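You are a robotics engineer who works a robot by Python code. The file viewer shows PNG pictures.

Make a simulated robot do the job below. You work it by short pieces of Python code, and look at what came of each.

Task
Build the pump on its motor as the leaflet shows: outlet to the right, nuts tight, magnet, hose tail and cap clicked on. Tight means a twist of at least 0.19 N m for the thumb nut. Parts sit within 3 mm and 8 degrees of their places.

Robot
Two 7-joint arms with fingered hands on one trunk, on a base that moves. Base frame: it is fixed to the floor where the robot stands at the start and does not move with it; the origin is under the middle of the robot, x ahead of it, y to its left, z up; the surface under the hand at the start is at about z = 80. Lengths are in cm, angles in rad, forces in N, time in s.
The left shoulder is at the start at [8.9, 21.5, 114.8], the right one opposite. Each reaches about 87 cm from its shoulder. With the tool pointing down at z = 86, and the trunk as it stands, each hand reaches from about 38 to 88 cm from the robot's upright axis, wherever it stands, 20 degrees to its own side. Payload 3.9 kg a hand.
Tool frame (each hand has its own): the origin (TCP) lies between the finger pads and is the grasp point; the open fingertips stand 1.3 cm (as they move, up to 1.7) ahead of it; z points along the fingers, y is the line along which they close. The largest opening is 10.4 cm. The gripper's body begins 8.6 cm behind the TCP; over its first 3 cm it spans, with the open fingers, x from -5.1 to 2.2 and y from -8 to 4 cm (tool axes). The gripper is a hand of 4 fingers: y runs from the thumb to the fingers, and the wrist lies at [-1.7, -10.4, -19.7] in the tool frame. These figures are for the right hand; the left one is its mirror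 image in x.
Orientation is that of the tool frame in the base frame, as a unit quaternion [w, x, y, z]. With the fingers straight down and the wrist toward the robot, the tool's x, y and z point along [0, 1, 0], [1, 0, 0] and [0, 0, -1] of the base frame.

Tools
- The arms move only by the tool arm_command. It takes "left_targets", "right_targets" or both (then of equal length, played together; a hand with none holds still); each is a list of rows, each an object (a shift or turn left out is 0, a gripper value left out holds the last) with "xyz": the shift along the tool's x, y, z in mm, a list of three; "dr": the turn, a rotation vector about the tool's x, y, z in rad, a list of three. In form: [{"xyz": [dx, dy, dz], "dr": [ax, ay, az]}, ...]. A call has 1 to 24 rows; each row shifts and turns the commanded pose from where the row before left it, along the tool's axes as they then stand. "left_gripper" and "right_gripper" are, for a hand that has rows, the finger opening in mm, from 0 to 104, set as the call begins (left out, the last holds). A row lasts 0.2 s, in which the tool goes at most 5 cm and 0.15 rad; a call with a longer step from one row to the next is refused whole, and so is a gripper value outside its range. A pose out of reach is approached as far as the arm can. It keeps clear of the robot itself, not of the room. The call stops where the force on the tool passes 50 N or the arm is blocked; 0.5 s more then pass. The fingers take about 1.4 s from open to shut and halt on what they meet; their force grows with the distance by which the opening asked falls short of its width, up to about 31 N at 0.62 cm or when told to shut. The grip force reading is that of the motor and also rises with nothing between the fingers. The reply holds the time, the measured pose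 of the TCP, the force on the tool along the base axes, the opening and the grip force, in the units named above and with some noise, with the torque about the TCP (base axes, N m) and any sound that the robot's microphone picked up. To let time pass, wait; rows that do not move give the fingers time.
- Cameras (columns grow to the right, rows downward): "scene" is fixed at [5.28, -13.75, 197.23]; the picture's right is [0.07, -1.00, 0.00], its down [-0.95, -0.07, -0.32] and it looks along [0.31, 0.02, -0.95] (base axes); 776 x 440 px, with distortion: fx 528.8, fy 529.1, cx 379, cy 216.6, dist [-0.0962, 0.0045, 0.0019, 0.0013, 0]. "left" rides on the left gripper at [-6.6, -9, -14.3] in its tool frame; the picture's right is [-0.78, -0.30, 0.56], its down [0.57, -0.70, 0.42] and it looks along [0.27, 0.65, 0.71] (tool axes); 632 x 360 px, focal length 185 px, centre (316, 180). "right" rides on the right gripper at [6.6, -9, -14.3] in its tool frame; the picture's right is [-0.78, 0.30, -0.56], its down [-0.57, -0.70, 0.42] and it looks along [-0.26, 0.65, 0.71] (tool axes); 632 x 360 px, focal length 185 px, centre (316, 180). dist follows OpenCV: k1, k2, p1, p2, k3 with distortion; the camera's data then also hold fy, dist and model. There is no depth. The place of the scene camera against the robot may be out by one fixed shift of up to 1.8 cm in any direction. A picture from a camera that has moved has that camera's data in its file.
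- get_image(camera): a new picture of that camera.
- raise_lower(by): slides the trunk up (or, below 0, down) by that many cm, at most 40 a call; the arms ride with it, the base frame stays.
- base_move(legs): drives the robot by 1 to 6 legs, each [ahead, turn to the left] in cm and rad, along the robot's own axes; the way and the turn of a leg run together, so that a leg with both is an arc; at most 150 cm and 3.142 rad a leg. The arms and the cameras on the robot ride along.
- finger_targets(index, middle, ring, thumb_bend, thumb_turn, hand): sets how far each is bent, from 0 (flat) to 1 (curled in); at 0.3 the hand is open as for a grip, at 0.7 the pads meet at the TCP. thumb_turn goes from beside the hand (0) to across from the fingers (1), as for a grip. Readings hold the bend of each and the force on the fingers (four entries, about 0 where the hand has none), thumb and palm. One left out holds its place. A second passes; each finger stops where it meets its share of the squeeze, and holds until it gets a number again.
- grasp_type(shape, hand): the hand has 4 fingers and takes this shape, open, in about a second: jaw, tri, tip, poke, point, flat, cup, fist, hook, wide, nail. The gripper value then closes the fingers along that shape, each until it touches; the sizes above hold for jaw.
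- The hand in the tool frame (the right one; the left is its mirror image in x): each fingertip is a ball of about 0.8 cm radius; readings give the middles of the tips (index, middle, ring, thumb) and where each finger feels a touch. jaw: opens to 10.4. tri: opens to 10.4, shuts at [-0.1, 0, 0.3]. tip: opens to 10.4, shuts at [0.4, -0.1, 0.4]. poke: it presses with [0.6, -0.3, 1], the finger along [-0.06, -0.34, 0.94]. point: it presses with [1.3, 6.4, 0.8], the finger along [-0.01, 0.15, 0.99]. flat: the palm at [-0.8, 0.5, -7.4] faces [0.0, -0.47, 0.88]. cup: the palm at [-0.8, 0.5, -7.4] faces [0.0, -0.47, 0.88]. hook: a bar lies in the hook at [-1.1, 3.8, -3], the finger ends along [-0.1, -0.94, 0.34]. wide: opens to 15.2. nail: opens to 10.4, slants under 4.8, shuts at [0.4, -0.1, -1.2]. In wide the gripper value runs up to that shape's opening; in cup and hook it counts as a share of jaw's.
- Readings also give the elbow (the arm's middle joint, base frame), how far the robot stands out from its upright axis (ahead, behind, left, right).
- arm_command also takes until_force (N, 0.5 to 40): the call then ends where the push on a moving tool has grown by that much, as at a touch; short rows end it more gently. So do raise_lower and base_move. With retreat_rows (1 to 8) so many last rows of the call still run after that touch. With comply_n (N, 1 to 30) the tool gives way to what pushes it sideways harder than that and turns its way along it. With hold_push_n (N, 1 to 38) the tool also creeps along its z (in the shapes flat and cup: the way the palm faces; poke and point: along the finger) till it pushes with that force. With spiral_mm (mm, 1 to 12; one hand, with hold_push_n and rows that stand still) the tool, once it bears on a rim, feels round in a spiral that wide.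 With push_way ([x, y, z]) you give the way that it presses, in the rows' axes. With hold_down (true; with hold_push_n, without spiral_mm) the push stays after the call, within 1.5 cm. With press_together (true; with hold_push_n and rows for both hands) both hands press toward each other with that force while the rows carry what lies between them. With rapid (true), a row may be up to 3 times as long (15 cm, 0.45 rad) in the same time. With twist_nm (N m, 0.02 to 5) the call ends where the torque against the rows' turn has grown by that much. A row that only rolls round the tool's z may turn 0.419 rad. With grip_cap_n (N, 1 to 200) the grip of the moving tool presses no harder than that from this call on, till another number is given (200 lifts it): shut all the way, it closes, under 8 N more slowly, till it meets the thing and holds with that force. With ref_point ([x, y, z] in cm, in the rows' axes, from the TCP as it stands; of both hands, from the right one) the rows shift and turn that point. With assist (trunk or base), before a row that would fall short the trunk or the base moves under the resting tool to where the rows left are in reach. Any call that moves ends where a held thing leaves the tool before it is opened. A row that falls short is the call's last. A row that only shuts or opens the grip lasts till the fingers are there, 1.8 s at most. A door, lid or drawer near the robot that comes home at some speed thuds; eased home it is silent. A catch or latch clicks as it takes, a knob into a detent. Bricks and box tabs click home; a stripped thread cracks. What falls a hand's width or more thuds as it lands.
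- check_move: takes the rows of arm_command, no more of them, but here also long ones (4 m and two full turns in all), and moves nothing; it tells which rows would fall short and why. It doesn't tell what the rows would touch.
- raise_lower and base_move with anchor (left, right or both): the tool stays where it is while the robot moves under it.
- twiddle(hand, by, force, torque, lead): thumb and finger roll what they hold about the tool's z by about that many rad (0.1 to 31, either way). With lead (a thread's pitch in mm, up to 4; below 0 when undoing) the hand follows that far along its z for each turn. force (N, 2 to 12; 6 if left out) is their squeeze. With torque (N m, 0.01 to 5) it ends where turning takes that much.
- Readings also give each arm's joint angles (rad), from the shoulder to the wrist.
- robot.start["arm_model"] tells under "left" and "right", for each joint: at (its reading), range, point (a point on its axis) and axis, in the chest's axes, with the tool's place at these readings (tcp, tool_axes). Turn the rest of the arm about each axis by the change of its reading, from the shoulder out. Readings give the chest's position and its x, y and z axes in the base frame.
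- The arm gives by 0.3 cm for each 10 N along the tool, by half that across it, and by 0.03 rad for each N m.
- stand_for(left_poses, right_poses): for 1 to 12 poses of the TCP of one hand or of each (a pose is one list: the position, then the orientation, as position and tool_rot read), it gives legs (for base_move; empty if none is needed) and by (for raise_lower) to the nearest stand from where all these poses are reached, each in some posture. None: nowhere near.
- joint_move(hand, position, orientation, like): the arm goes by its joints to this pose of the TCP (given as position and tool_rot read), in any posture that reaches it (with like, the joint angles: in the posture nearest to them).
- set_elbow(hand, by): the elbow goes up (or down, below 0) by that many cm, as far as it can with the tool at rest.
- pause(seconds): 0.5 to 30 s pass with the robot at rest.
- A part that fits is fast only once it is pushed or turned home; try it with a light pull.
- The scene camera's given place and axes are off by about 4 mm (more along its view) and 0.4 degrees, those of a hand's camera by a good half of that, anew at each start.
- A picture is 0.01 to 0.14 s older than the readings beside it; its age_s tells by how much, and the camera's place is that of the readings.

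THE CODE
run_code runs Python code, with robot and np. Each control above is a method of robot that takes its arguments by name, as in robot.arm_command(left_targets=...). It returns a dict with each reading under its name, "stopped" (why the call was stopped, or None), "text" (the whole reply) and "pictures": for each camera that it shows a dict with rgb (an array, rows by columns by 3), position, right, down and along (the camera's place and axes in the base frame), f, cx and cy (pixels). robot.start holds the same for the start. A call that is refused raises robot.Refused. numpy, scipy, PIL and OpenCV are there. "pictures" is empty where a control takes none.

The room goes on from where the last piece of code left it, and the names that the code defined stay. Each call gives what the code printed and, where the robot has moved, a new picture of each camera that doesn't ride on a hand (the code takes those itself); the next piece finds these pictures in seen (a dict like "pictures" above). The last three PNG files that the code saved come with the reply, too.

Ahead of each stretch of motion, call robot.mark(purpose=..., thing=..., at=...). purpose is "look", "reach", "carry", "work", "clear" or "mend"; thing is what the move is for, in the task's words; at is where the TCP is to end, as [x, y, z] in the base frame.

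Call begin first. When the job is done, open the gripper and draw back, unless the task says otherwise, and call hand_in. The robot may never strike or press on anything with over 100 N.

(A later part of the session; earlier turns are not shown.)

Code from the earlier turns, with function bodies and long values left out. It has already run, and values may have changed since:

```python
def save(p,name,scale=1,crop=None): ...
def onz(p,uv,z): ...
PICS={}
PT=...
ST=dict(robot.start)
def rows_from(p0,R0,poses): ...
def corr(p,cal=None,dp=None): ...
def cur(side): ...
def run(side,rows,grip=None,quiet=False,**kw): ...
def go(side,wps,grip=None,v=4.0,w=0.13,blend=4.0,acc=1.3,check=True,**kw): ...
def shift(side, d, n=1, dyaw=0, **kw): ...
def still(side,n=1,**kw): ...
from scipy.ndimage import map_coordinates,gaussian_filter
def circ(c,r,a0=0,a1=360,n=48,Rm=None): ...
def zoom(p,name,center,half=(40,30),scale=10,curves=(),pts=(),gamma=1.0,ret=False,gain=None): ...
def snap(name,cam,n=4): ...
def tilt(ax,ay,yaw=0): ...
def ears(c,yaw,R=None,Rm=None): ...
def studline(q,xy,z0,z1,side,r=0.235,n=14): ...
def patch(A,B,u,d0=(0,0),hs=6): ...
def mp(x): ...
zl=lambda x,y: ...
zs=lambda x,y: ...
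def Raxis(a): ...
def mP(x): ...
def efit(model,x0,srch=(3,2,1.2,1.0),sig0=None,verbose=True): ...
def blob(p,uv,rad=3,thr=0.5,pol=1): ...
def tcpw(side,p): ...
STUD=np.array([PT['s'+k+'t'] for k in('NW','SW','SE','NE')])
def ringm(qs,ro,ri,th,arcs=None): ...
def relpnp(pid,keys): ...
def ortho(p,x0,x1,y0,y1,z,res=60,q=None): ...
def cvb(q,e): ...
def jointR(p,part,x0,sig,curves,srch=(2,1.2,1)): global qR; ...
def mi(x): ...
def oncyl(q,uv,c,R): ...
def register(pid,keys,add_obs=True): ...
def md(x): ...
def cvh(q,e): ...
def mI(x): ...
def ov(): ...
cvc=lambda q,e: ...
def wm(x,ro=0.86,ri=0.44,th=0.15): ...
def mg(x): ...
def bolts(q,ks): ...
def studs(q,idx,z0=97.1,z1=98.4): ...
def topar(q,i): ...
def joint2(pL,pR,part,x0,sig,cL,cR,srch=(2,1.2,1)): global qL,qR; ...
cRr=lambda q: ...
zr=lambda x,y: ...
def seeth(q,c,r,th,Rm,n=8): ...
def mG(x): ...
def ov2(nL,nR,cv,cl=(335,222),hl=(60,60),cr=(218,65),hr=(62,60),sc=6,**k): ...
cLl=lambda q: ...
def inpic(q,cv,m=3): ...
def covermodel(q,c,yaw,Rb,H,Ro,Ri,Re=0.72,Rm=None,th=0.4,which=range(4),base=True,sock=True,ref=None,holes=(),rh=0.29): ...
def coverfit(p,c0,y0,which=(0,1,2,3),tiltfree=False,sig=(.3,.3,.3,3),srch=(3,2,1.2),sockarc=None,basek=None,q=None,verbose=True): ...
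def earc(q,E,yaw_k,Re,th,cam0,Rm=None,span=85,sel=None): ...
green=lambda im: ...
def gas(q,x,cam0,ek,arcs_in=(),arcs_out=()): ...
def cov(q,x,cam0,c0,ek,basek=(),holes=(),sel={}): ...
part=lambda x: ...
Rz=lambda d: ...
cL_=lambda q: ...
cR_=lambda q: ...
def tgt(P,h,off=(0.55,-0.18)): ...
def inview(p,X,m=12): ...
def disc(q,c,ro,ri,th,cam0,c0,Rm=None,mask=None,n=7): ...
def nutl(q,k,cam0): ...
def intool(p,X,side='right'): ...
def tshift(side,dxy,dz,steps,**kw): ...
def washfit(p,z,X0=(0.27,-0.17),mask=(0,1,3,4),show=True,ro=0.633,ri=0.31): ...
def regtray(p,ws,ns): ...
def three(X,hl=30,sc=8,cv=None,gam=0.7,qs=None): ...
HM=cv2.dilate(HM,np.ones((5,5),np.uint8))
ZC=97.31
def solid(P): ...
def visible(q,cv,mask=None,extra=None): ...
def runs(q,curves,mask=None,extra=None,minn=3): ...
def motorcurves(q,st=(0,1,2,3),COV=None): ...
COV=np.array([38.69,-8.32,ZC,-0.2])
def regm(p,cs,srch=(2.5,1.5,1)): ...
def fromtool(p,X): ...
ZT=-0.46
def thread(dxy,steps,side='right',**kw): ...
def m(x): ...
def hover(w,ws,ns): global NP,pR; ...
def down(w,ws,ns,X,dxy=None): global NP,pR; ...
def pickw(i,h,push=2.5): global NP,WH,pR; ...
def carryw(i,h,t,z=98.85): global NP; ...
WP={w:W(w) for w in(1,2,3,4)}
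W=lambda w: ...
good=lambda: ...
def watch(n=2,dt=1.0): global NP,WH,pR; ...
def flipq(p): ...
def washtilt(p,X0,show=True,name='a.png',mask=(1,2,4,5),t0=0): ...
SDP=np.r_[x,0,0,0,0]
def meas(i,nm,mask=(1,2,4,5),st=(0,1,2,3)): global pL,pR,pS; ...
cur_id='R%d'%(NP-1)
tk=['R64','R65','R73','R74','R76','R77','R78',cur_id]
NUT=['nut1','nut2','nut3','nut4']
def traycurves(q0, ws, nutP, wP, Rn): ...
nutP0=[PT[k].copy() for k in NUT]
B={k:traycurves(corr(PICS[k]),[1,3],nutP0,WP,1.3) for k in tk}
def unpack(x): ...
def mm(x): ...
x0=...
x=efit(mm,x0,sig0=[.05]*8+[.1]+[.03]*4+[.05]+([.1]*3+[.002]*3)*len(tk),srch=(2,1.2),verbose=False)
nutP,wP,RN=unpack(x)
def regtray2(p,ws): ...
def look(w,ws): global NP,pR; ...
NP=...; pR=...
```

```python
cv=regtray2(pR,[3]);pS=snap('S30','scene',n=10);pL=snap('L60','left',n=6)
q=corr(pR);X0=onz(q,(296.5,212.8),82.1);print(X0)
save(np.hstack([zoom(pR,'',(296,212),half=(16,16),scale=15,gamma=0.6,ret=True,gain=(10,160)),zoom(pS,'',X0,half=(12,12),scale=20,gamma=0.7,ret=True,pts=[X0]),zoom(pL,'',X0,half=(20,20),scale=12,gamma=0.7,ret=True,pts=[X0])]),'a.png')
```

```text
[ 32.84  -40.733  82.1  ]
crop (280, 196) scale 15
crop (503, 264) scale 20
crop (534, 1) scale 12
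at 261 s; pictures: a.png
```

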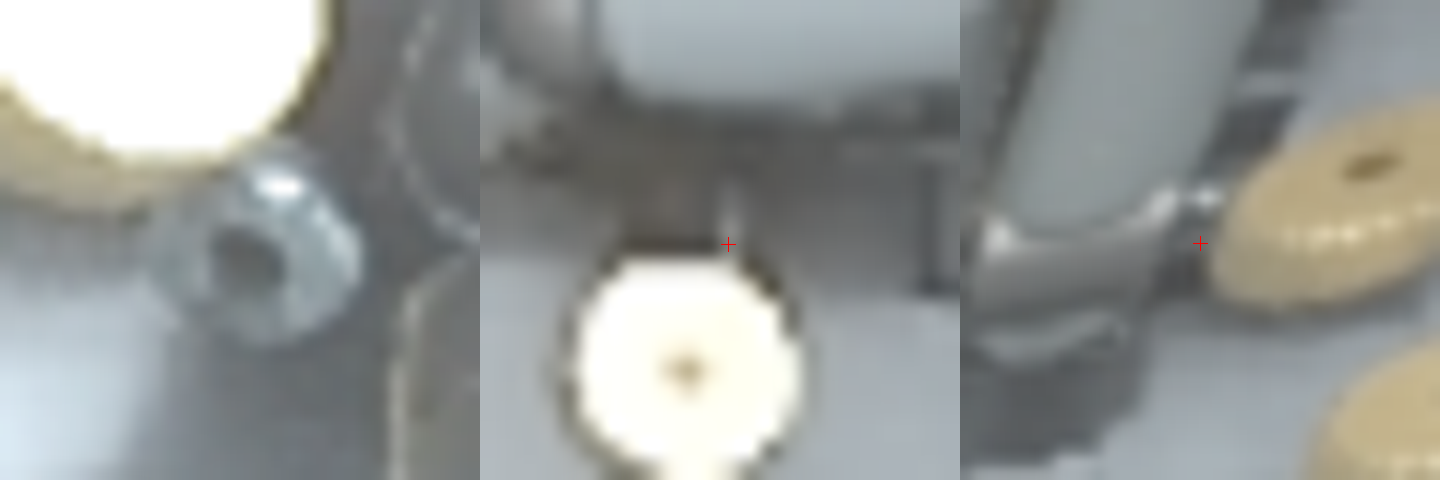

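```python
q=corr(pR);q['_c']=1
def m(x):
    Rm=tilt(x[3],0,0);Rm=Rz(x[4])@Rm;n=Rm[:,2]*0.05
    return [(q,circ(x[:3]+n,0.633,-60,100,14,Rm),{'thr':2}),(q,circ(x[:3]+n,0.633,200,300,8,Rm),{'thr':2}),(q,circ(x[:3]+n,0.31,0,340,14,Rm),{'thr':2})]
X0=onz(q,(296.5,212.8),82.19)
x=efit(m,[*X0,1.3,0],sig0=[.1,.1,.02,.15,8],srch=(2,1.2));zoom(q,'b.png',(296,212),half=(16,16),scale=20,gamma=0.6,gain=(10,160),curves=[c_[1] for c_ in m(x)])
Rm=Rz(x[4])@tilt(x[3],0);rim=circ(x[:3],0.633,n=72,Rm=Rm);print('top',rim[rim[:,2].argmax()],'bottom',rim[rim[:,2].argmin()])
print('index ball',fromtool(pR,[0.66,0.36,-1.11]),'nail',fromtool(pR,[1.16,0.04,-0.4]))
```

```text
fit [ 32.812 -40.757  82.191   1.116   1.99 ] sd [0.018 0.02  0.02  0.05  3.938] med px 0.13 n [14, 7, 10]
b.png crop (280, 196) scale 20
top [ 32.788 -40.48   82.76 ] bottom [ 32.807 -41.035  81.623]
index ball [ 33.7   -39.72   83.146] nail [ 33.193 -40.025  82.435]
at 261 s; pictures: b.png
```

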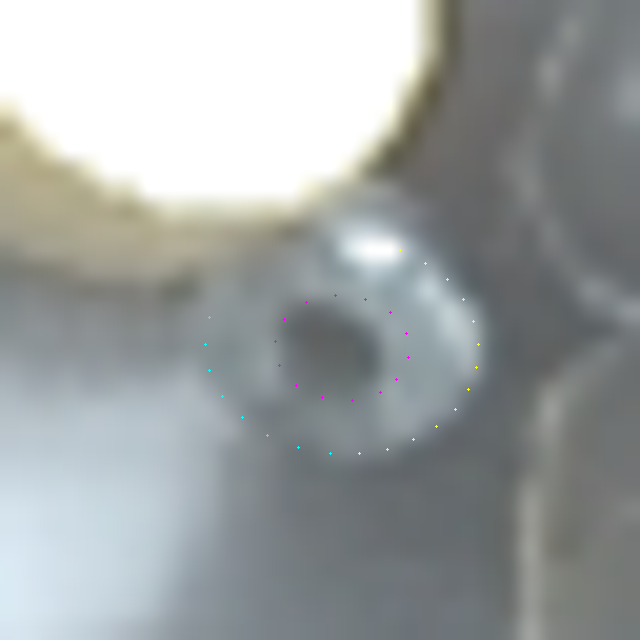

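```python
robot.mark(purpose='mend',thing='steel washer',at=[33.9,-42.05,82.15])
p0,R0=cur('right')
r=run('right',rows_from(p0,R0,[(p0+[0,0.05,0.16],R0),(p0+[-0.15,0.05,0.16],R0),(p0+[-0.42,0.0,0.15],R0)]),grip=11,quiet=True)
r=shift('right',[0,-1.95,0],n=6,until_force=2.5)
pR=snap('R%d'%NP,'right',n=6);NP+=1;zoom(pR,'a.png',(300,216),half=(45,40),scale=11,gamma=0.6)
```

```text
[right] t=263.6 p=[ 33.96 -41.9   82.21] h=88.2 zax=[ 0.005 -0.002] F=[-0.5, 0.4, -0.1] M=[0.0, 0.02, 0.04] w=1.0 gf=0.2 ff=[0.1, 0.1, 0.0, 0.0, 0.1, 0.0]
   >> right joints allow a turn about the tool's z of: [0.873, -2.094]
a.png crop (255, 176) scale 11
at 264 s; pictures: scene, a.png
```

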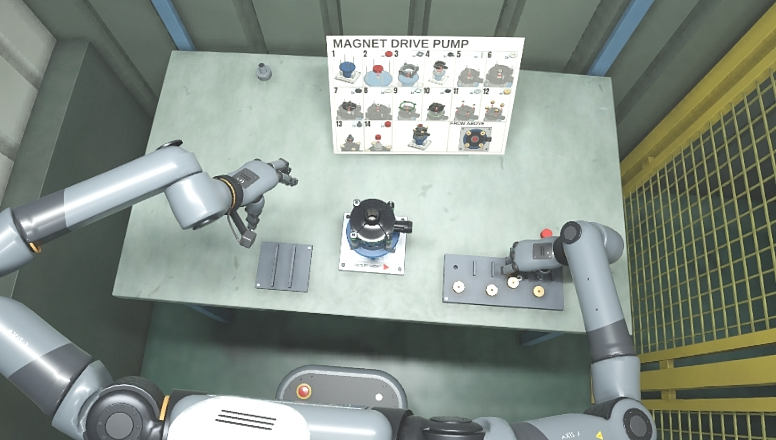

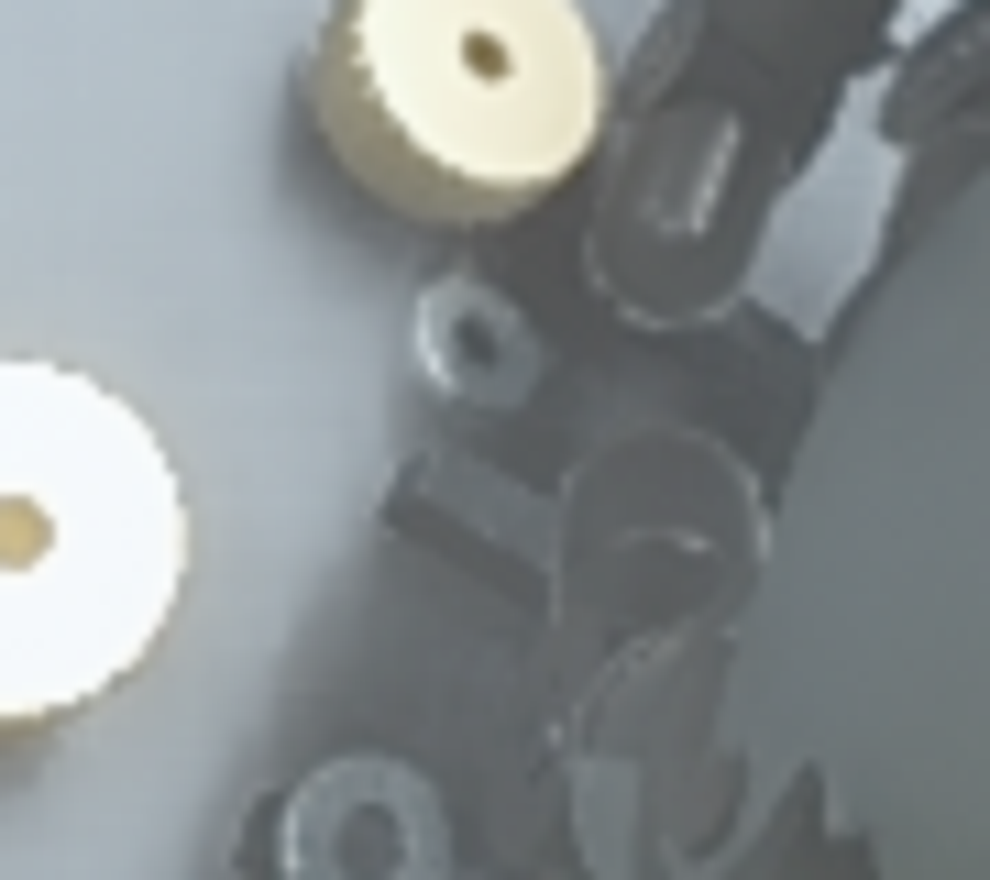

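```python
cv=regtray2(pR,[3]);q=corr(pR);q['_c']=1
X0=onz(q,(255+475/11-0.5,176+341/11-0.5),81.63)
x=efit(lambda x:disc(q,[x[0],x[1],81.63],0.633,0.31,0.08,q['position'],X0),X0[:2],sig0=[.3,.3],srch=(2,1.2,1));WP[1]=np.r_[x,81.63]
im=ortho(PICS['R64'],28,37,-50,-38,82.43,res=70)
im2=ortho(PICS['R87'],28,37,-50,-38,82.43,res=70)
save(np.hstack([im,im2])[:, :],'a.png',0.88)
print(PT['nut3'],PT['nut4'],WP[3])
```

```text
fit [ 32.568 -41.701] sd [0.02 0.02] med px 0.26 n [7, 7, 5, 1, 7, 4]
[ 31.122 -39.989  83.087] [ 29.493 -45.7    83.087] [ 32.975 -46.247  82.49 ]
at 264 s; pictures: a.png
```

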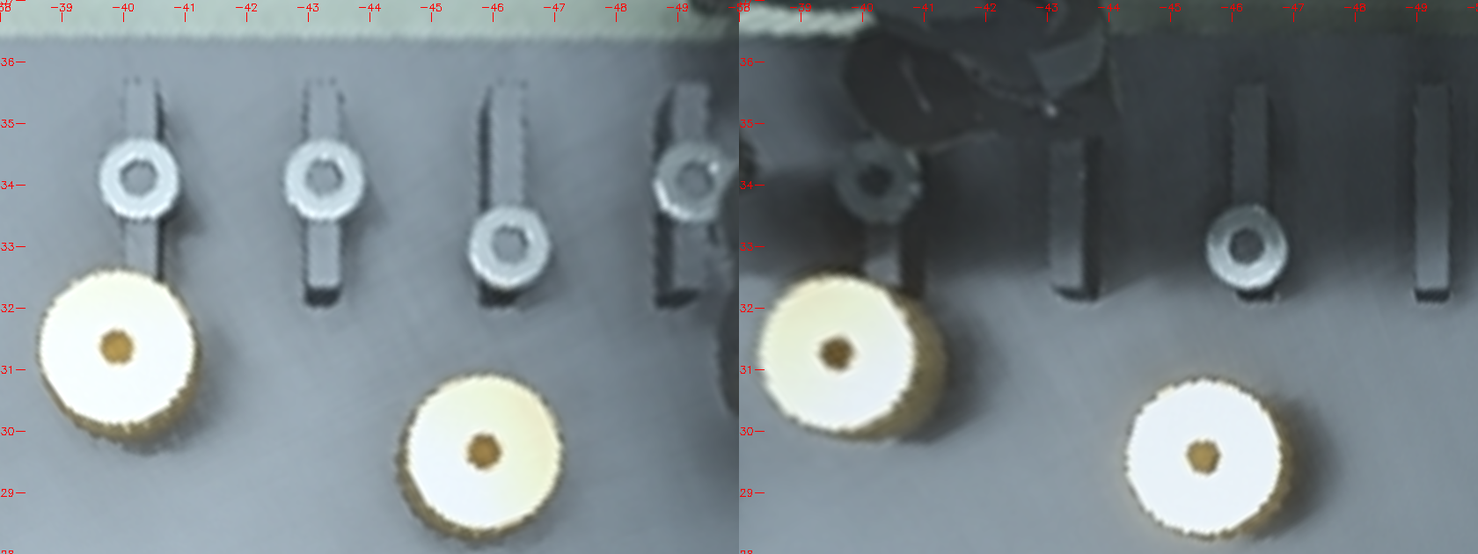

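```python
h=-5;t=tgt(W(1),h,(0.55,-0.15));p0=cur('right')[0]
robot.mark(purpose='mend',thing='steel washer',at=[*t,81.15])
r=go('right',[(p0[0],p0[1],84.6,88),(*t,84.8,h),(*t,83.0,h)],grip=14,blend=1.2)
X=look(1,[1,3])
zoom(pR,'a.png',(300,222),half=(60,45),scale=10,gamma=0.7,curves=[circ(W(1),0.633,n=20)]+[circ(PT[k],RN,n=24) for k in NUT])
```

```text
[right] t=267.4 p=[ 32.56 -42.42  83.02] h=-5.2 zax=[-0.007  0.003] F=[0.1, -0.3, -0.6] M=[0.01, 0.0, 0.01] w=1.4 gf=0.0 ff=[0.0, 0.0, 0.1, 0.0, 0.1, 0.0]
   >> right joints allow a turn about the tool's z of: [3.84, -0.524]
a.png crop (282, 190) scale 16
in tool [ 0.361 -0.183  1.382] [ 0.376 -0.201  1.382]
a.png crop (240, 177) scale 10
at 267 s; pictures: scene, a.png
```

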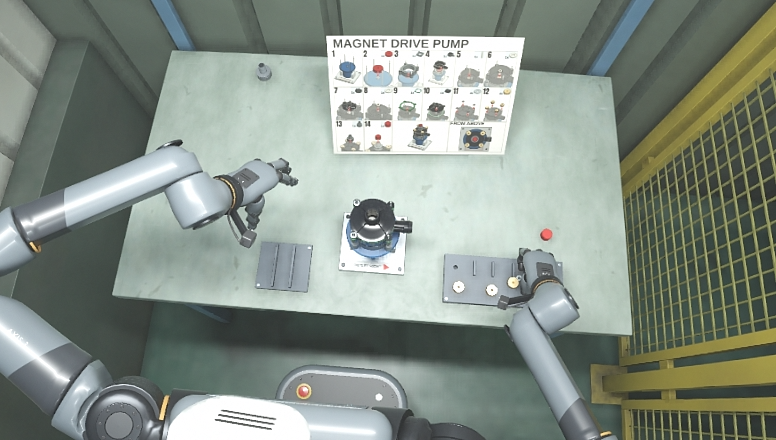

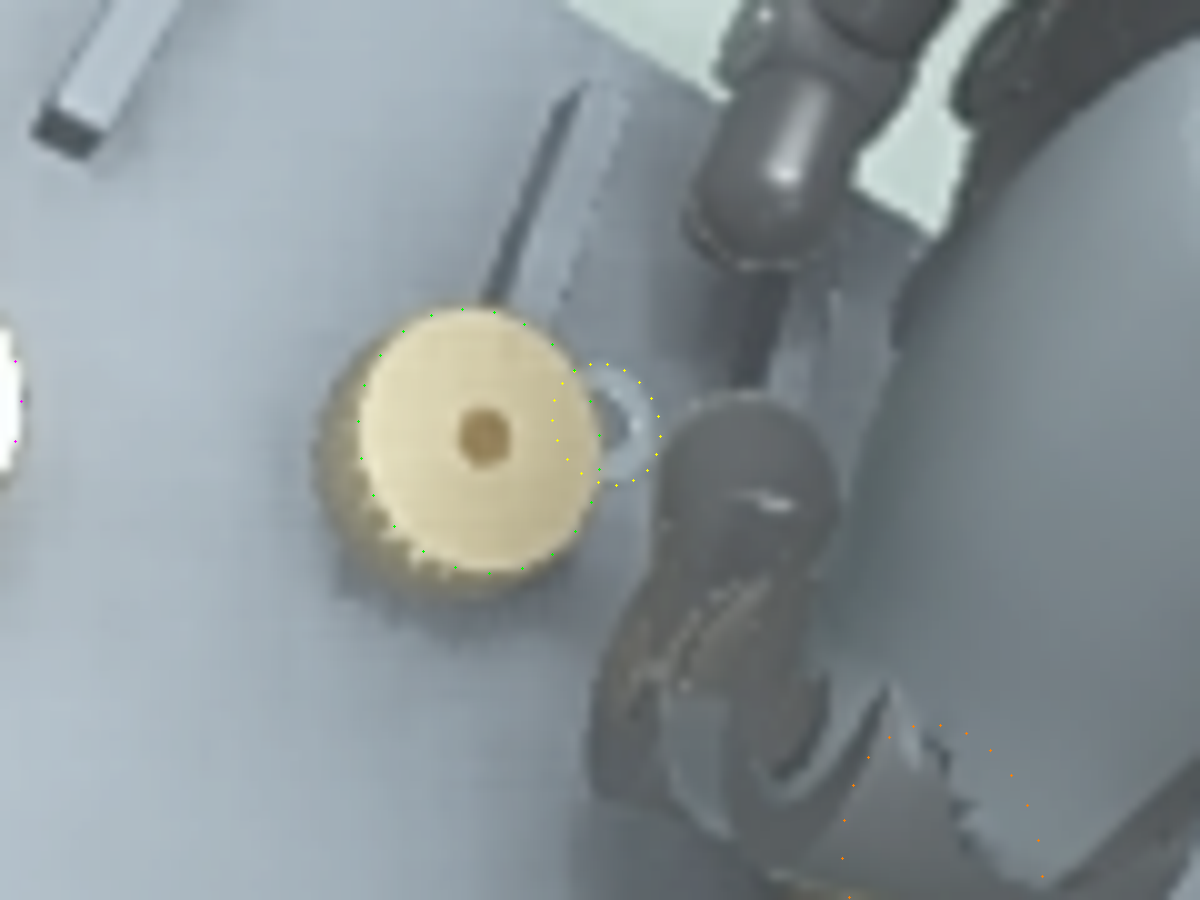

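```python
d=X[2]+0.45;z0=cur('right')[0][2]
r=tshift('right',(0.07,-0.06),0,[0.35,0.7,1.05,1.35,d-0.25,d-0.1,d+0.05,d+0.2,d+0.35],until_force=2.5);print(z0-cur('right')[0][2],d)
X=look(1,[3])
```

```text
[right] t=269.7 p=[ 32.67 -42.16  81.15] h=-5.1 zax=[-0.004  0.003] F=[0.1, -0.3, 1.4] M=[0.0, -0.02, 0.0] w=1.36 gf=0.0 ff=[1.1, 0.1, 0.0, 0.1, 1.2, 0.0]
   touch [[0.85, 1.41, -0.39], None, None, [0.54, -1.09, -0.44]]
   >> right joints allow a turn about the tool's z of: [3.84, -0.524] | stopped in row 9 (right hand): the force on the tool changed by as much as was asked; the commanded pose now lies on the row's line, as far along as the tool got
1.867757118517929 1.8318288006358745
a.png crop (282, 190) scale 16
in tool [ 0.344 -0.125 -0.427] [ 0.321 -0.175 -0.427]
at 270 s; pictures: scene, a.png
```

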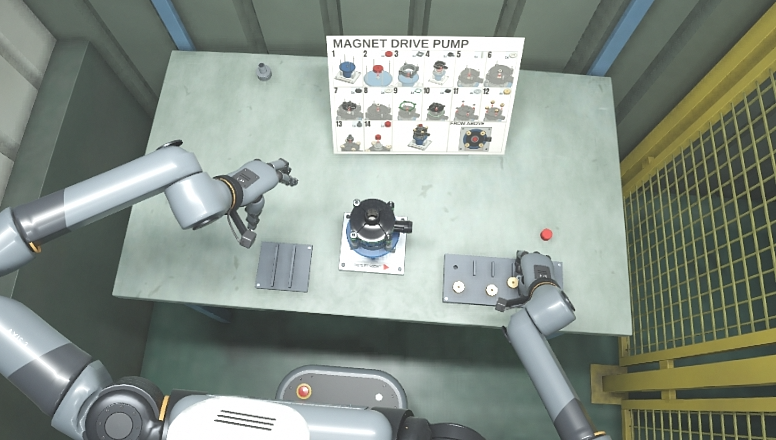

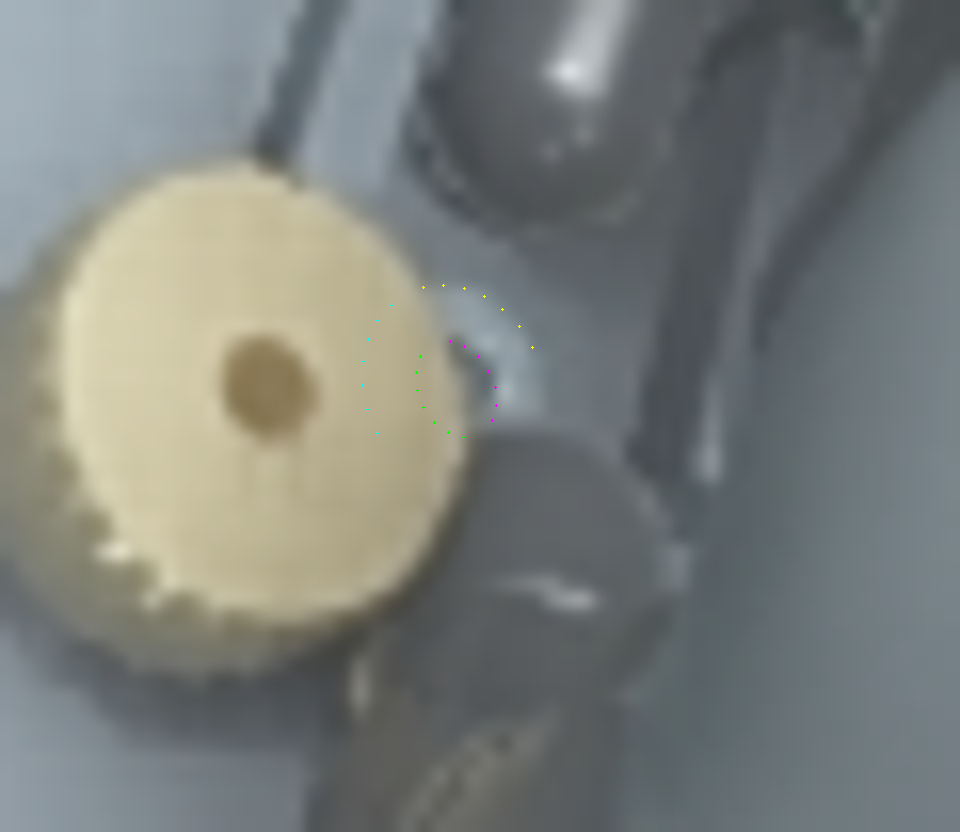

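```python
r=still('right',2,hold_push_n=4)
r=still('right',1,grip=0,grip_cap_n=5,hold_push_n=4)
if good():
    r=shift('right',[0,0,0.6],n=1)
    watch(2,1.5)
else:
    pR=snap('R%d'%NP,'right');NP+=1;zoom(pR,'a.png',(312,216),half=(40,40),scale=10,gamma=0.6)
```

```text
[right] t=270.5 p=[ 32.72 -42.18  81.18] h=-5.1 zax=[-0.003  0.002] F=[-0.33, -0.09, 3.49] M=[0.03, 0.01, 0.01] w=1.42 gf=0.0 ff=[1.0, 0.1, 0.1, 0.2, 3.6, 0.0]
   touch [[0.77, 1.4, -0.4], None, None, [0.62, -1.16, -0.51]]
   >> right joints allow a turn about the tool's z of: [3.84, -0.524]
[right] t=271.2 p=[ 32.67 -42.14  81.22] h=-5.1 zax=[-0.002  0.003] F=[0.9, 0.1, 2.0] M=[0.01, 0.0, -0.01] w=0.7 gf=5.8 ff=[2.8, 0.0, 0.1, 0.1, 2.5, 0.0]
   touch [[0.6, 0.65, -0.37], None, None, [0.4, -0.82, -0.56]]
   >> right joints allow a turn about the tool's z of: [3.84, -0.524]
[right] t=271.9 p=[ 32.66 -42.14  81.59] h=-5.1 zax=[-0.005  0.003] F=[-0.4, -0.2, 0.1] M=[-0.03, 0.0, 0.03] w=0.7 gf=4.6 ff=[3.9, 0.0, 0.0, 0.1, 4.1, 0.0]
   touch [[0.53, 0.39, -0.54], None, None, [0.31, -0.85, -0.48]]
   >> right joints allow a turn about the tool's z of: [1.745, -0.524]
271.9 [ 0.477 -0.081 -0.46 ] [[0.53, 0.39, -0.54], None, None, [0.31, -0.85, -0.48]] [3.9, 0.0, 0.0, 0.1, 4.1, 0.0] 0.7
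crop (296, 197) scale 15
273.4 [ 0.486 -0.086 -0.46 ] [[0.5, 0.4, -0.5], None, None, [0.29, -0.83, -0.55]] [3.9, 0.0, 0.0, 0.1, 4.1, 0.0] 0.7
crop (296, 197) scale 15
274.9 [ 0.489 -0.087 -0.46 ] [[0.48, 0.38, -0.49], None, None, [0.32, -0.75, -0.5]] [3.9, 0.0, 0.0, 0.0, 4.0, 0.0] 0.7
crop (296, 197) scale 15
at 275 s; pictures: scene, a.png
```

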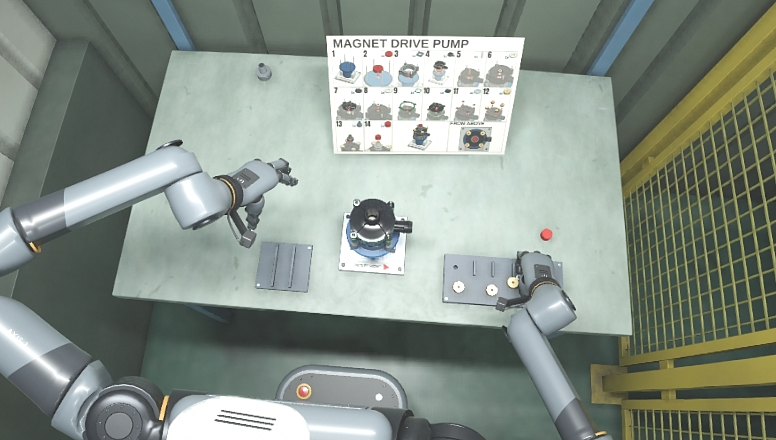

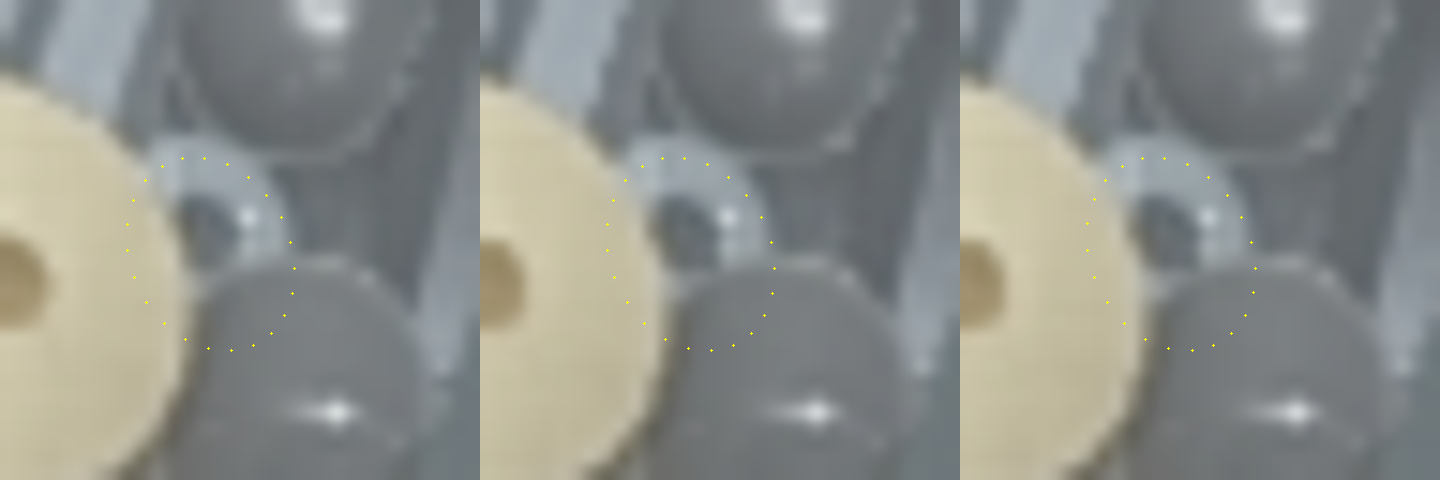

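```python
h=72;t=tgt(STUD[3],h,(0.55,-0.2));p0=cur('right')[0]
robot.mark(purpose='carry',thing='steel washer',at=[*t,97.7])
r=shift('right',[0,0,1.8],n=2,grip_cap_n=4)
watch(0)
if good():
    r=go('right',[(35,-41,88,0),(43,-24,101,40),(*t,103.2,h),(*t,98.85,h)],v=2.6,w=0.09,acc=0.6,blend=5)
    X=meas(3,NP);NP+=1
```

```text
[right] t=275.7 p=[ 32.57 -42.28  83.42] h=-5.2 zax=[-0.004  0.003] F=[0.1, -0.9, 0.4] M=[-0.02, 0.01, 0.01] w=0.64 gf=4.7 ff=[3.5, 0.0, 0.1, 0.0, 3.4, 0.0]
   touch [[0.47, 0.51, -0.52], None, None, [0.22, -0.76, -0.43]]
   >> right joints allow a turn about the tool's z of: [3.84, -0.524]
275.7 [ 0.493 -0.076 -0.46 ] [[0.47, 0.51, -0.52], None, None, [0.22, -0.76, -0.43]] [3.5, 0.0, 0.1, 0.0, 3.4, 0.0] 0.64
crop (296, 197) scale 15
[right] t=280.4 p=[ 42.8  -11.57  98.78] h=72.0 zax=[ 0.001 -0.004] F=[0.5, -0.1, 1.2] M=[-0.01, -0.02, 0.01] w=0.63 gf=4.4 ff=[2.9, 0.1, 0.1, 0.0, 2.9, 0.1]
   touch [[0.63, 0.3, -0.49], None, None, [0.28, -0.72, -0.41]]
   >> right joints allow a turn about the tool's z of: [2.793, -2.967]
dp [-0.   -0.17 -0.09] tool [ 0.524 -0.124 -0.46 ] washer [ 42.187 -11.592  99.329] off [0.087 0.215 0.586]
crop (289, 192) scale 12
crop (390, 55) scale 12
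crop (382, 194) scale 30
at 280 s; pictures: scene, a.png
```

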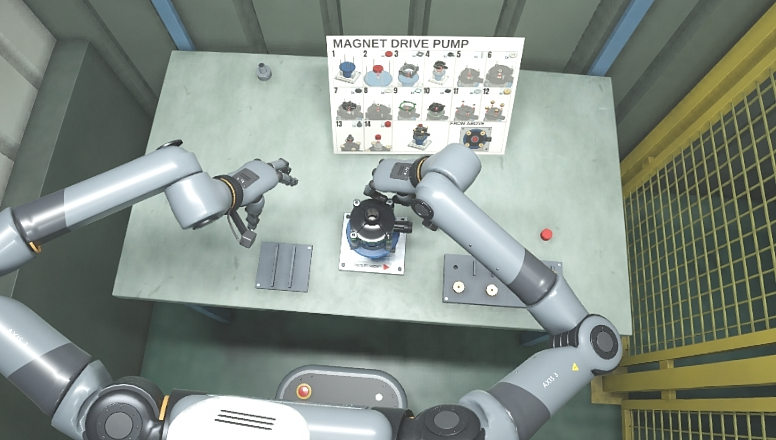

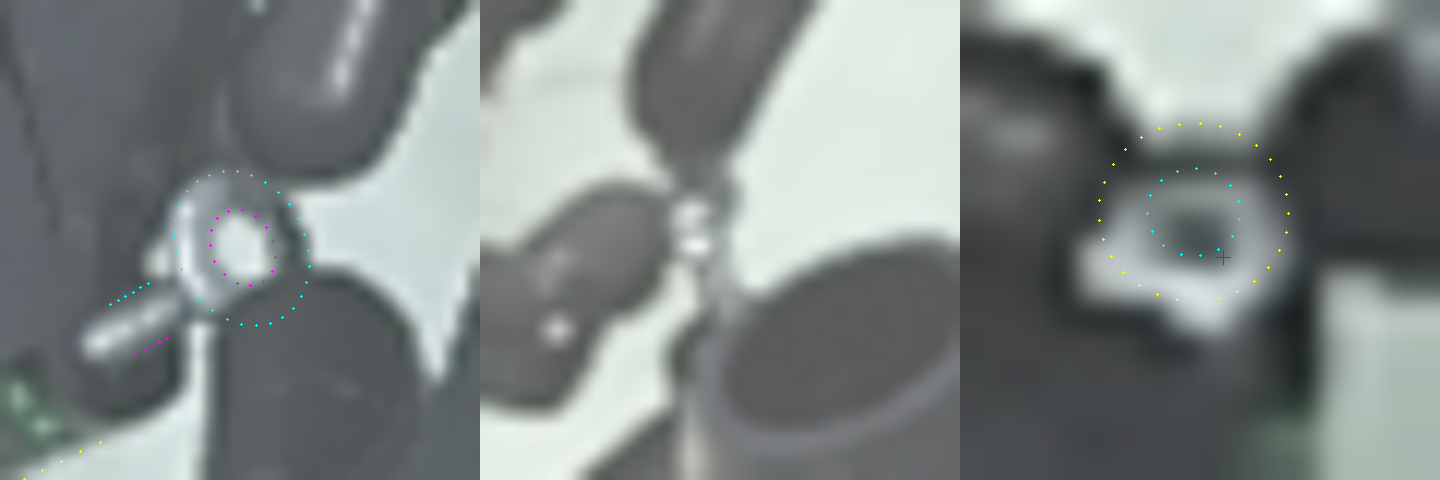

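```python
WH=washfit(pR,ZT,(0.5,-0.1),mask=(1,2,4,5),show=False)
r=shift('right',[-0.04,-0.2,-0.35],n=2)
X=meas(3,NP);NP+=1
def regS(p,ek=(0,),arcs=((70,110),(160,200)),st=(0,1,2)):
    q0=corr(p);E=ears(COV[:3],COV[3])
    cs=[(circ(E[k],0.745,45+90*k-80,45+90*k+80,12),{'thr':10}) for k in ek]+[(circ([*COV[:2],ZC-0.1],4.55,a0,a1,8),{}) for a0,a1 in arcs]+[(circ([*COV[:2],ZC+3.37],1.1,0,345,16),{'thr':1.5})]+studs(q0,list(st),97.5,98.4)
    def mm(x):
        q=corr(p,None,np.r_[x,0,0,0,0]);q['_c']=1;return [(q,c_,o) for c_,o in cs]
    x=efit(mm,SDP[:2],sig0=[.2,.2],srch=(1.5,1));return np.r_[x,0,0,0,0]
def sshift(pa,pb,boxes):
    A=gaussian_filter(pa['rgb'].astype(float).mean(2),0.7);B=gaussian_filter(pb['rgb'].astype(float).mean(2),0.7)
    return np.array([patch(A,B,np.array(u,float))[0] for u in boxes])
print(sshift(PICS['SS76'],pS,[(345,265),(400,268),(347,216),(280,265),(262,287),(263,72)]).round(2))
zoom(pS,'b.png',STUD[3],half=(12,10),scale=40,gamma=0.7,curves=[circ(X,0.633,n=30),circ(X,0.31,n=16),circ(ears(COV[:3],COV[3])[3],0.745,n=20),circ(STUD[3],0.235,n=10)])
pL['dp']=PICS['L52']['dp'].copy()
zoom(pL,'c.png',STUD[3],half=(14,14),scale=28,gamma=0.7,curves=[circ(X,0.633,n=30),circ(X,0.31,n=16),circ(STUD[3],0.235,n=10),circ([*COV[:2],ZC+3.37],1.1,n=30)])
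```

```text
[right] t=281.1 p=[ 42.69 -11.78  98.33] h=72.0 zax=[ 0.003 -0.004] F=[0.2, 0.1, -0.2] M=[0.0, 0.01, 0.0] w=0.63 gf=4.2 ff=[2.9, 0.0, 0.1, 0.0, 3.0, 0.0]
   touch [[0.65, 0.39, -0.5], None, None, [0.28, -0.83, -0.49]]
   >> right joints allow a turn about the tool's z of: [2.793, -2.967]
dp [-0.01 -0.09 -0.11] tool [ 0.526 -0.118 -0.46 ] washer [ 42.153 -11.742  98.878] off [0.052 0.065 0.136]
crop (289, 192) scale 12
crop (390, 55) scale 12
crop (382, 194) scale 30
[[ 0.   -0.01]
 [ 0.11  0.36]
 [ 0.03 -0.11]
 [-0.01  0.04]
 [ 0.01  0.02]
 [ 0.   -0.  ]]
b.png crop (378, 192) scale 40
c.png crop (396, 60) scale 28
at 281 s; pictures: scene, a.png, b.png, c.png
```

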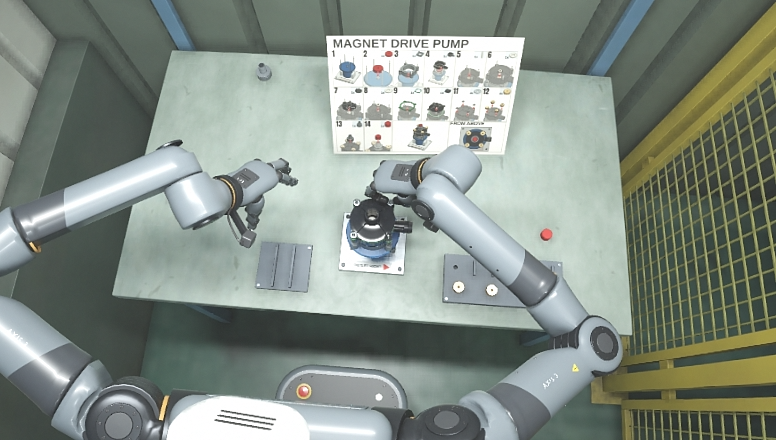

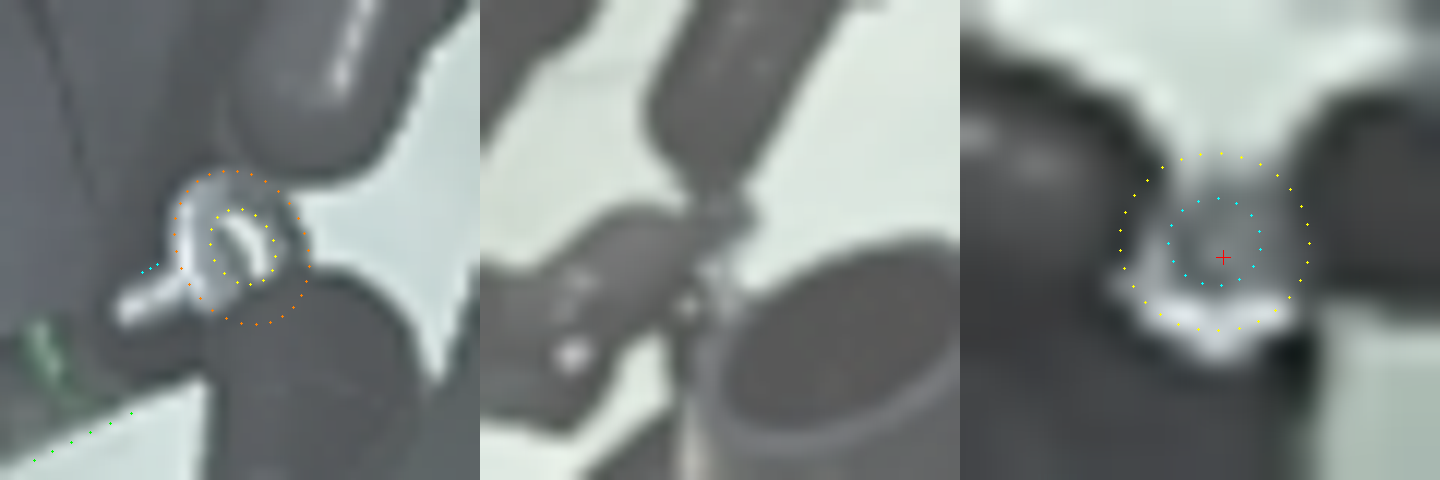

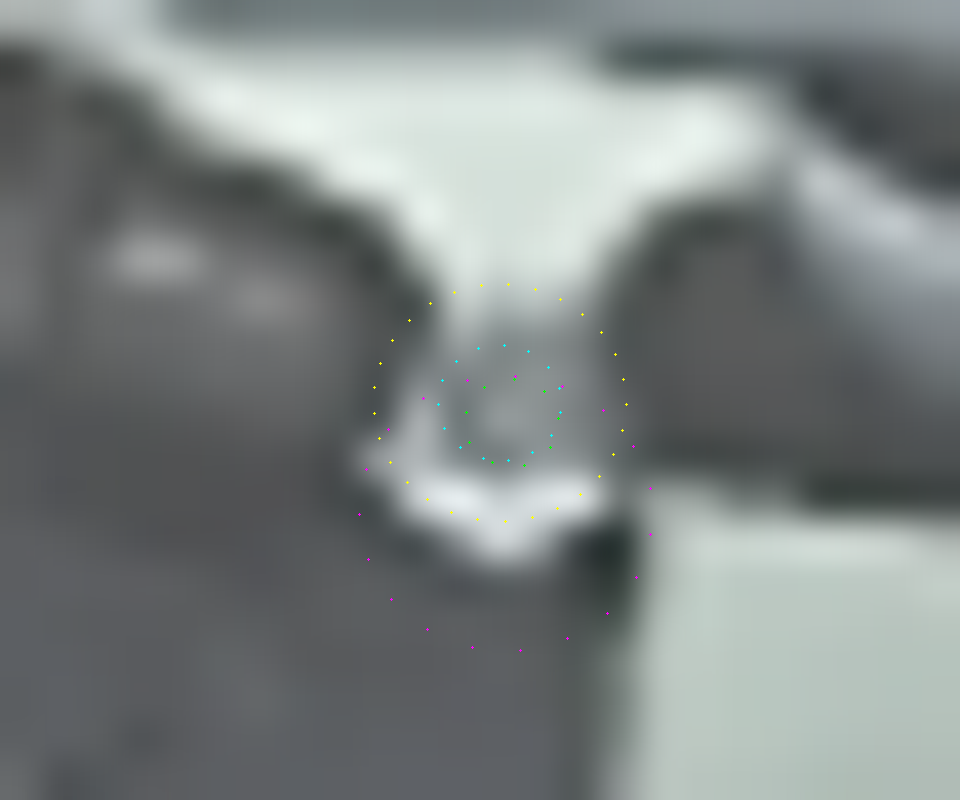

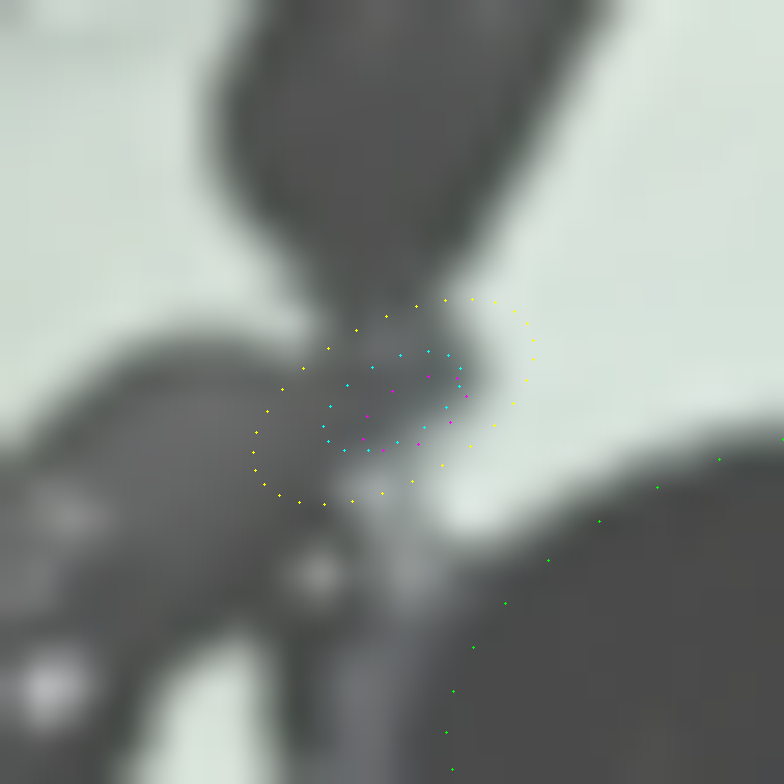

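```python
def leftq(p):
    q=corr(PICS['L52']);s=sshift(PICS['L52'],p,[(456,204),(392,181),(489,141),(412,236),(400,110),(345,150)]);print('left shift',np.median(s,0).round(2))
    q=dict(q);q['rgb']=p['rgb'];q['cx']+=np.median(s,0)[0];q['cy']+=np.median(s,0)[1];q['_c']=1;return q
qL=leftq(pL);q52=corr(PICS['L52']);q52['_c']=1
cvs=[circ(X,0.633,n=30),circ(X,0.31,n=16),circ(STUD[3],0.235,n=10),circ([*COV[:2],ZC+3.37],1.1,n=30),np.vstack([studline(qL,STUD[3],97.3,98.7,s_) for s_ in(1,-1)])]
save(np.hstack([zoom(qL,'',STUD[3],half=(12,12),scale=30,gamma=0.7,curves=cvs,ret=True),zoom(q52,'',STUD[3],half=(12,12),scale=30,gamma=0.7,curves=cvs[2:],ret=True)]),'a.png')
```

```text
left shift [-0.03 -0.09]
crop (397, 63) scale 30
crop (397, 63) scale 30
at 281 s; pictures: a.png
```

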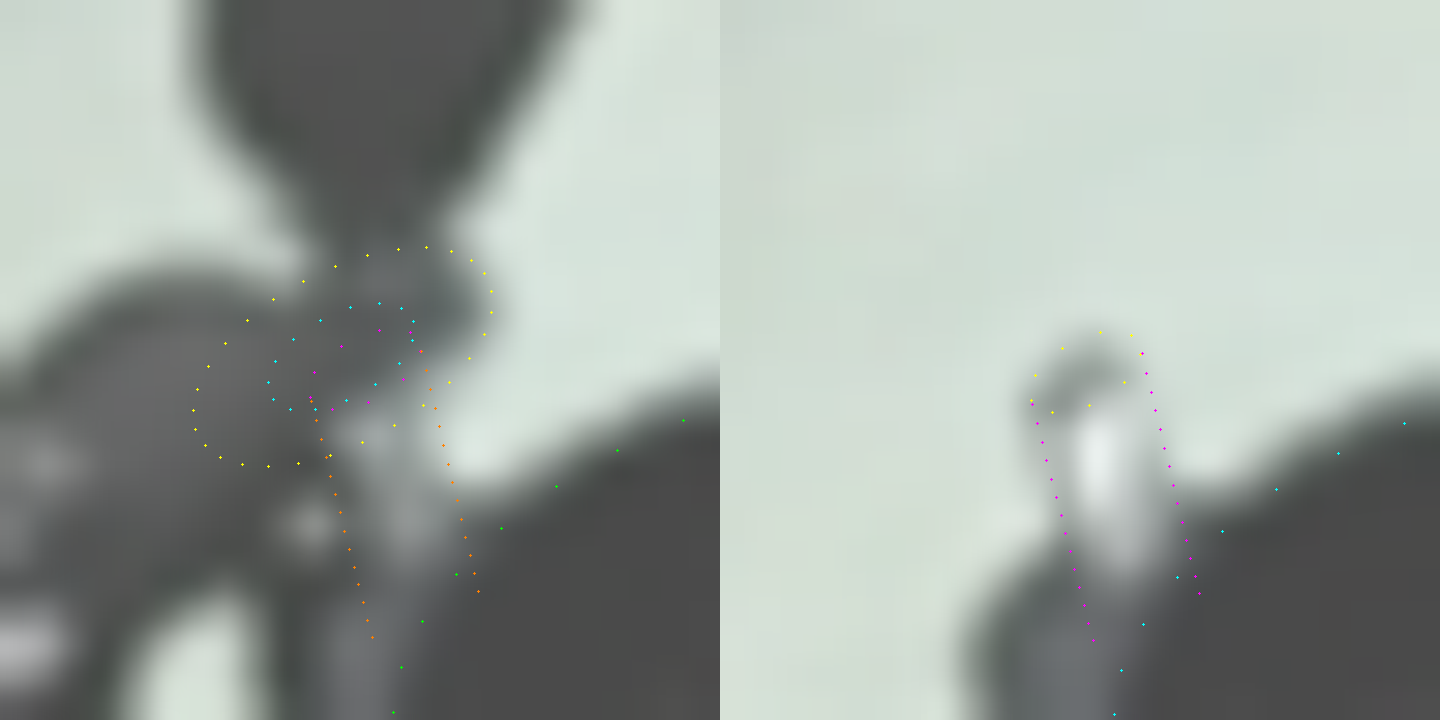

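```python
r=thread((-0.005,-0.045),[0.0,0.12,0.25,0.4,0.6,0.8],until_force=1.5)
X=meas(3,NP);NP+=1
```

```text
[right] t=282.6 p=[ 42.69 -11.83  97.6 ] h=71.8 zax=[ 0.002 -0.003] F=[-0.3, 0.0, -0.1] M=[0.02, 0.02, 0.01] w=0.63 gf=4.2 ff=[2.9, 0.0, 0.1, 0.1, 2.9, 0.0]
   touch [[0.66, 0.41, -0.46], None, None, [0.23, -0.76, -0.47]]
   >> right joints allow a turn about the tool's z of: [2.793, -2.967]
down 0.7316787445219717
dp [-0.03 -0.08 -0.  ] tool [ 0.521 -0.101 -0.46 ] washer [ 42.127 -11.846  98.149] off [ 0.027 -0.039 -0.594]
crop (289, 192) scale 12
crop (390, 55) scale 12
crop (382, 194) scale 30
at 283 s; pictures: scene, a.png
```

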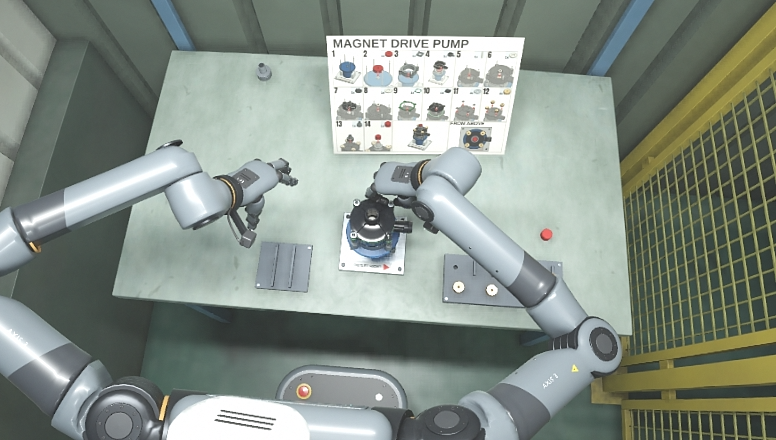

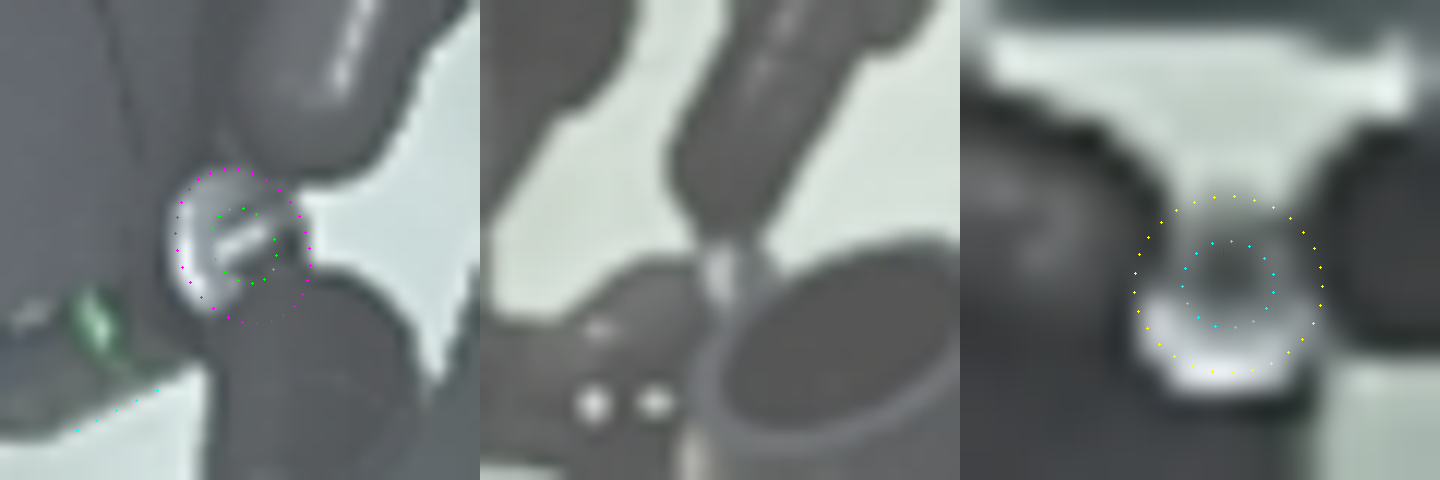

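```python
robot.mark(purpose='clear',thing='steel washer',at=[42.7,-11.8,103])
r=still('right',1,grip=14)
pR=snap('R%d'%NP,'right');NP+=1;zoom(pR,'b.png',(305,218),half=(25,25),scale=10,gamma=0.6)
h=19;t=tgt(W(3),h,(0.48,-0.13));p0=cur('right')[0]
robot.mark(purpose='reach',thing='steel washer',at=[*t,82.08])
r=go('right',[(p0[0],p0[1],103,72),(39.5,-27,101,50),(*t,88,h),(*t,83.0,h)],blend=5)
X=look(3,[3])
cv=regtray2(pR,[3]);zoom(pR,'a.png',(290,215),half=(70,50),scale=10,gamma=0.7,curves=[c_[1] for c_ in cv])
print('nut4 in tool',intool(pR,PT['nut4']),'R89 plane',intool(PICS['R89'],[34.07,-40.26,82.49]))
```

```text
[right] t=283.7 p=[ 42.68 -11.83  97.61] h=71.8 zax=[ 0.003 -0.003] F=[0.03, 0.11, 0.1] M=[-0.01, 0.03, 0.0] w=1.35 gf=0.0 ff=[0.0, 0.1, 0.0, 0.0, 0.0, 0.0]
   >> right joints allow a turn about the tool's z of: [2.793, -2.967]
b.png crop (280, 193) scale 10
[right] t=287.1 p=[ 33.31 -46.91  83.04] h=19.4 zax=[-0.     0.001] F=[0.7, -0.6, -0.2] M=[0.01, 0.0, -0.05] w=1.36 gf=0.1 ff=[0.1, 0.0, 0.0, 0.0, 0.0, 0.0]
   >> right joints allow a turn about the tool's z of: [0.0, -3.142]
a.png crop (282, 190) scale 16
in tool [ 0.533 -0.167  0.482] [ 0.496 -0.154  0.482]
a.png crop (220, 165) scale 10
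nut4 in tool [ 2.207 -3.274 -0.122] R89 plane [ 0.275 -0.169 -0.449]
at 287 s; pictures: scene, b.png, a.png
```

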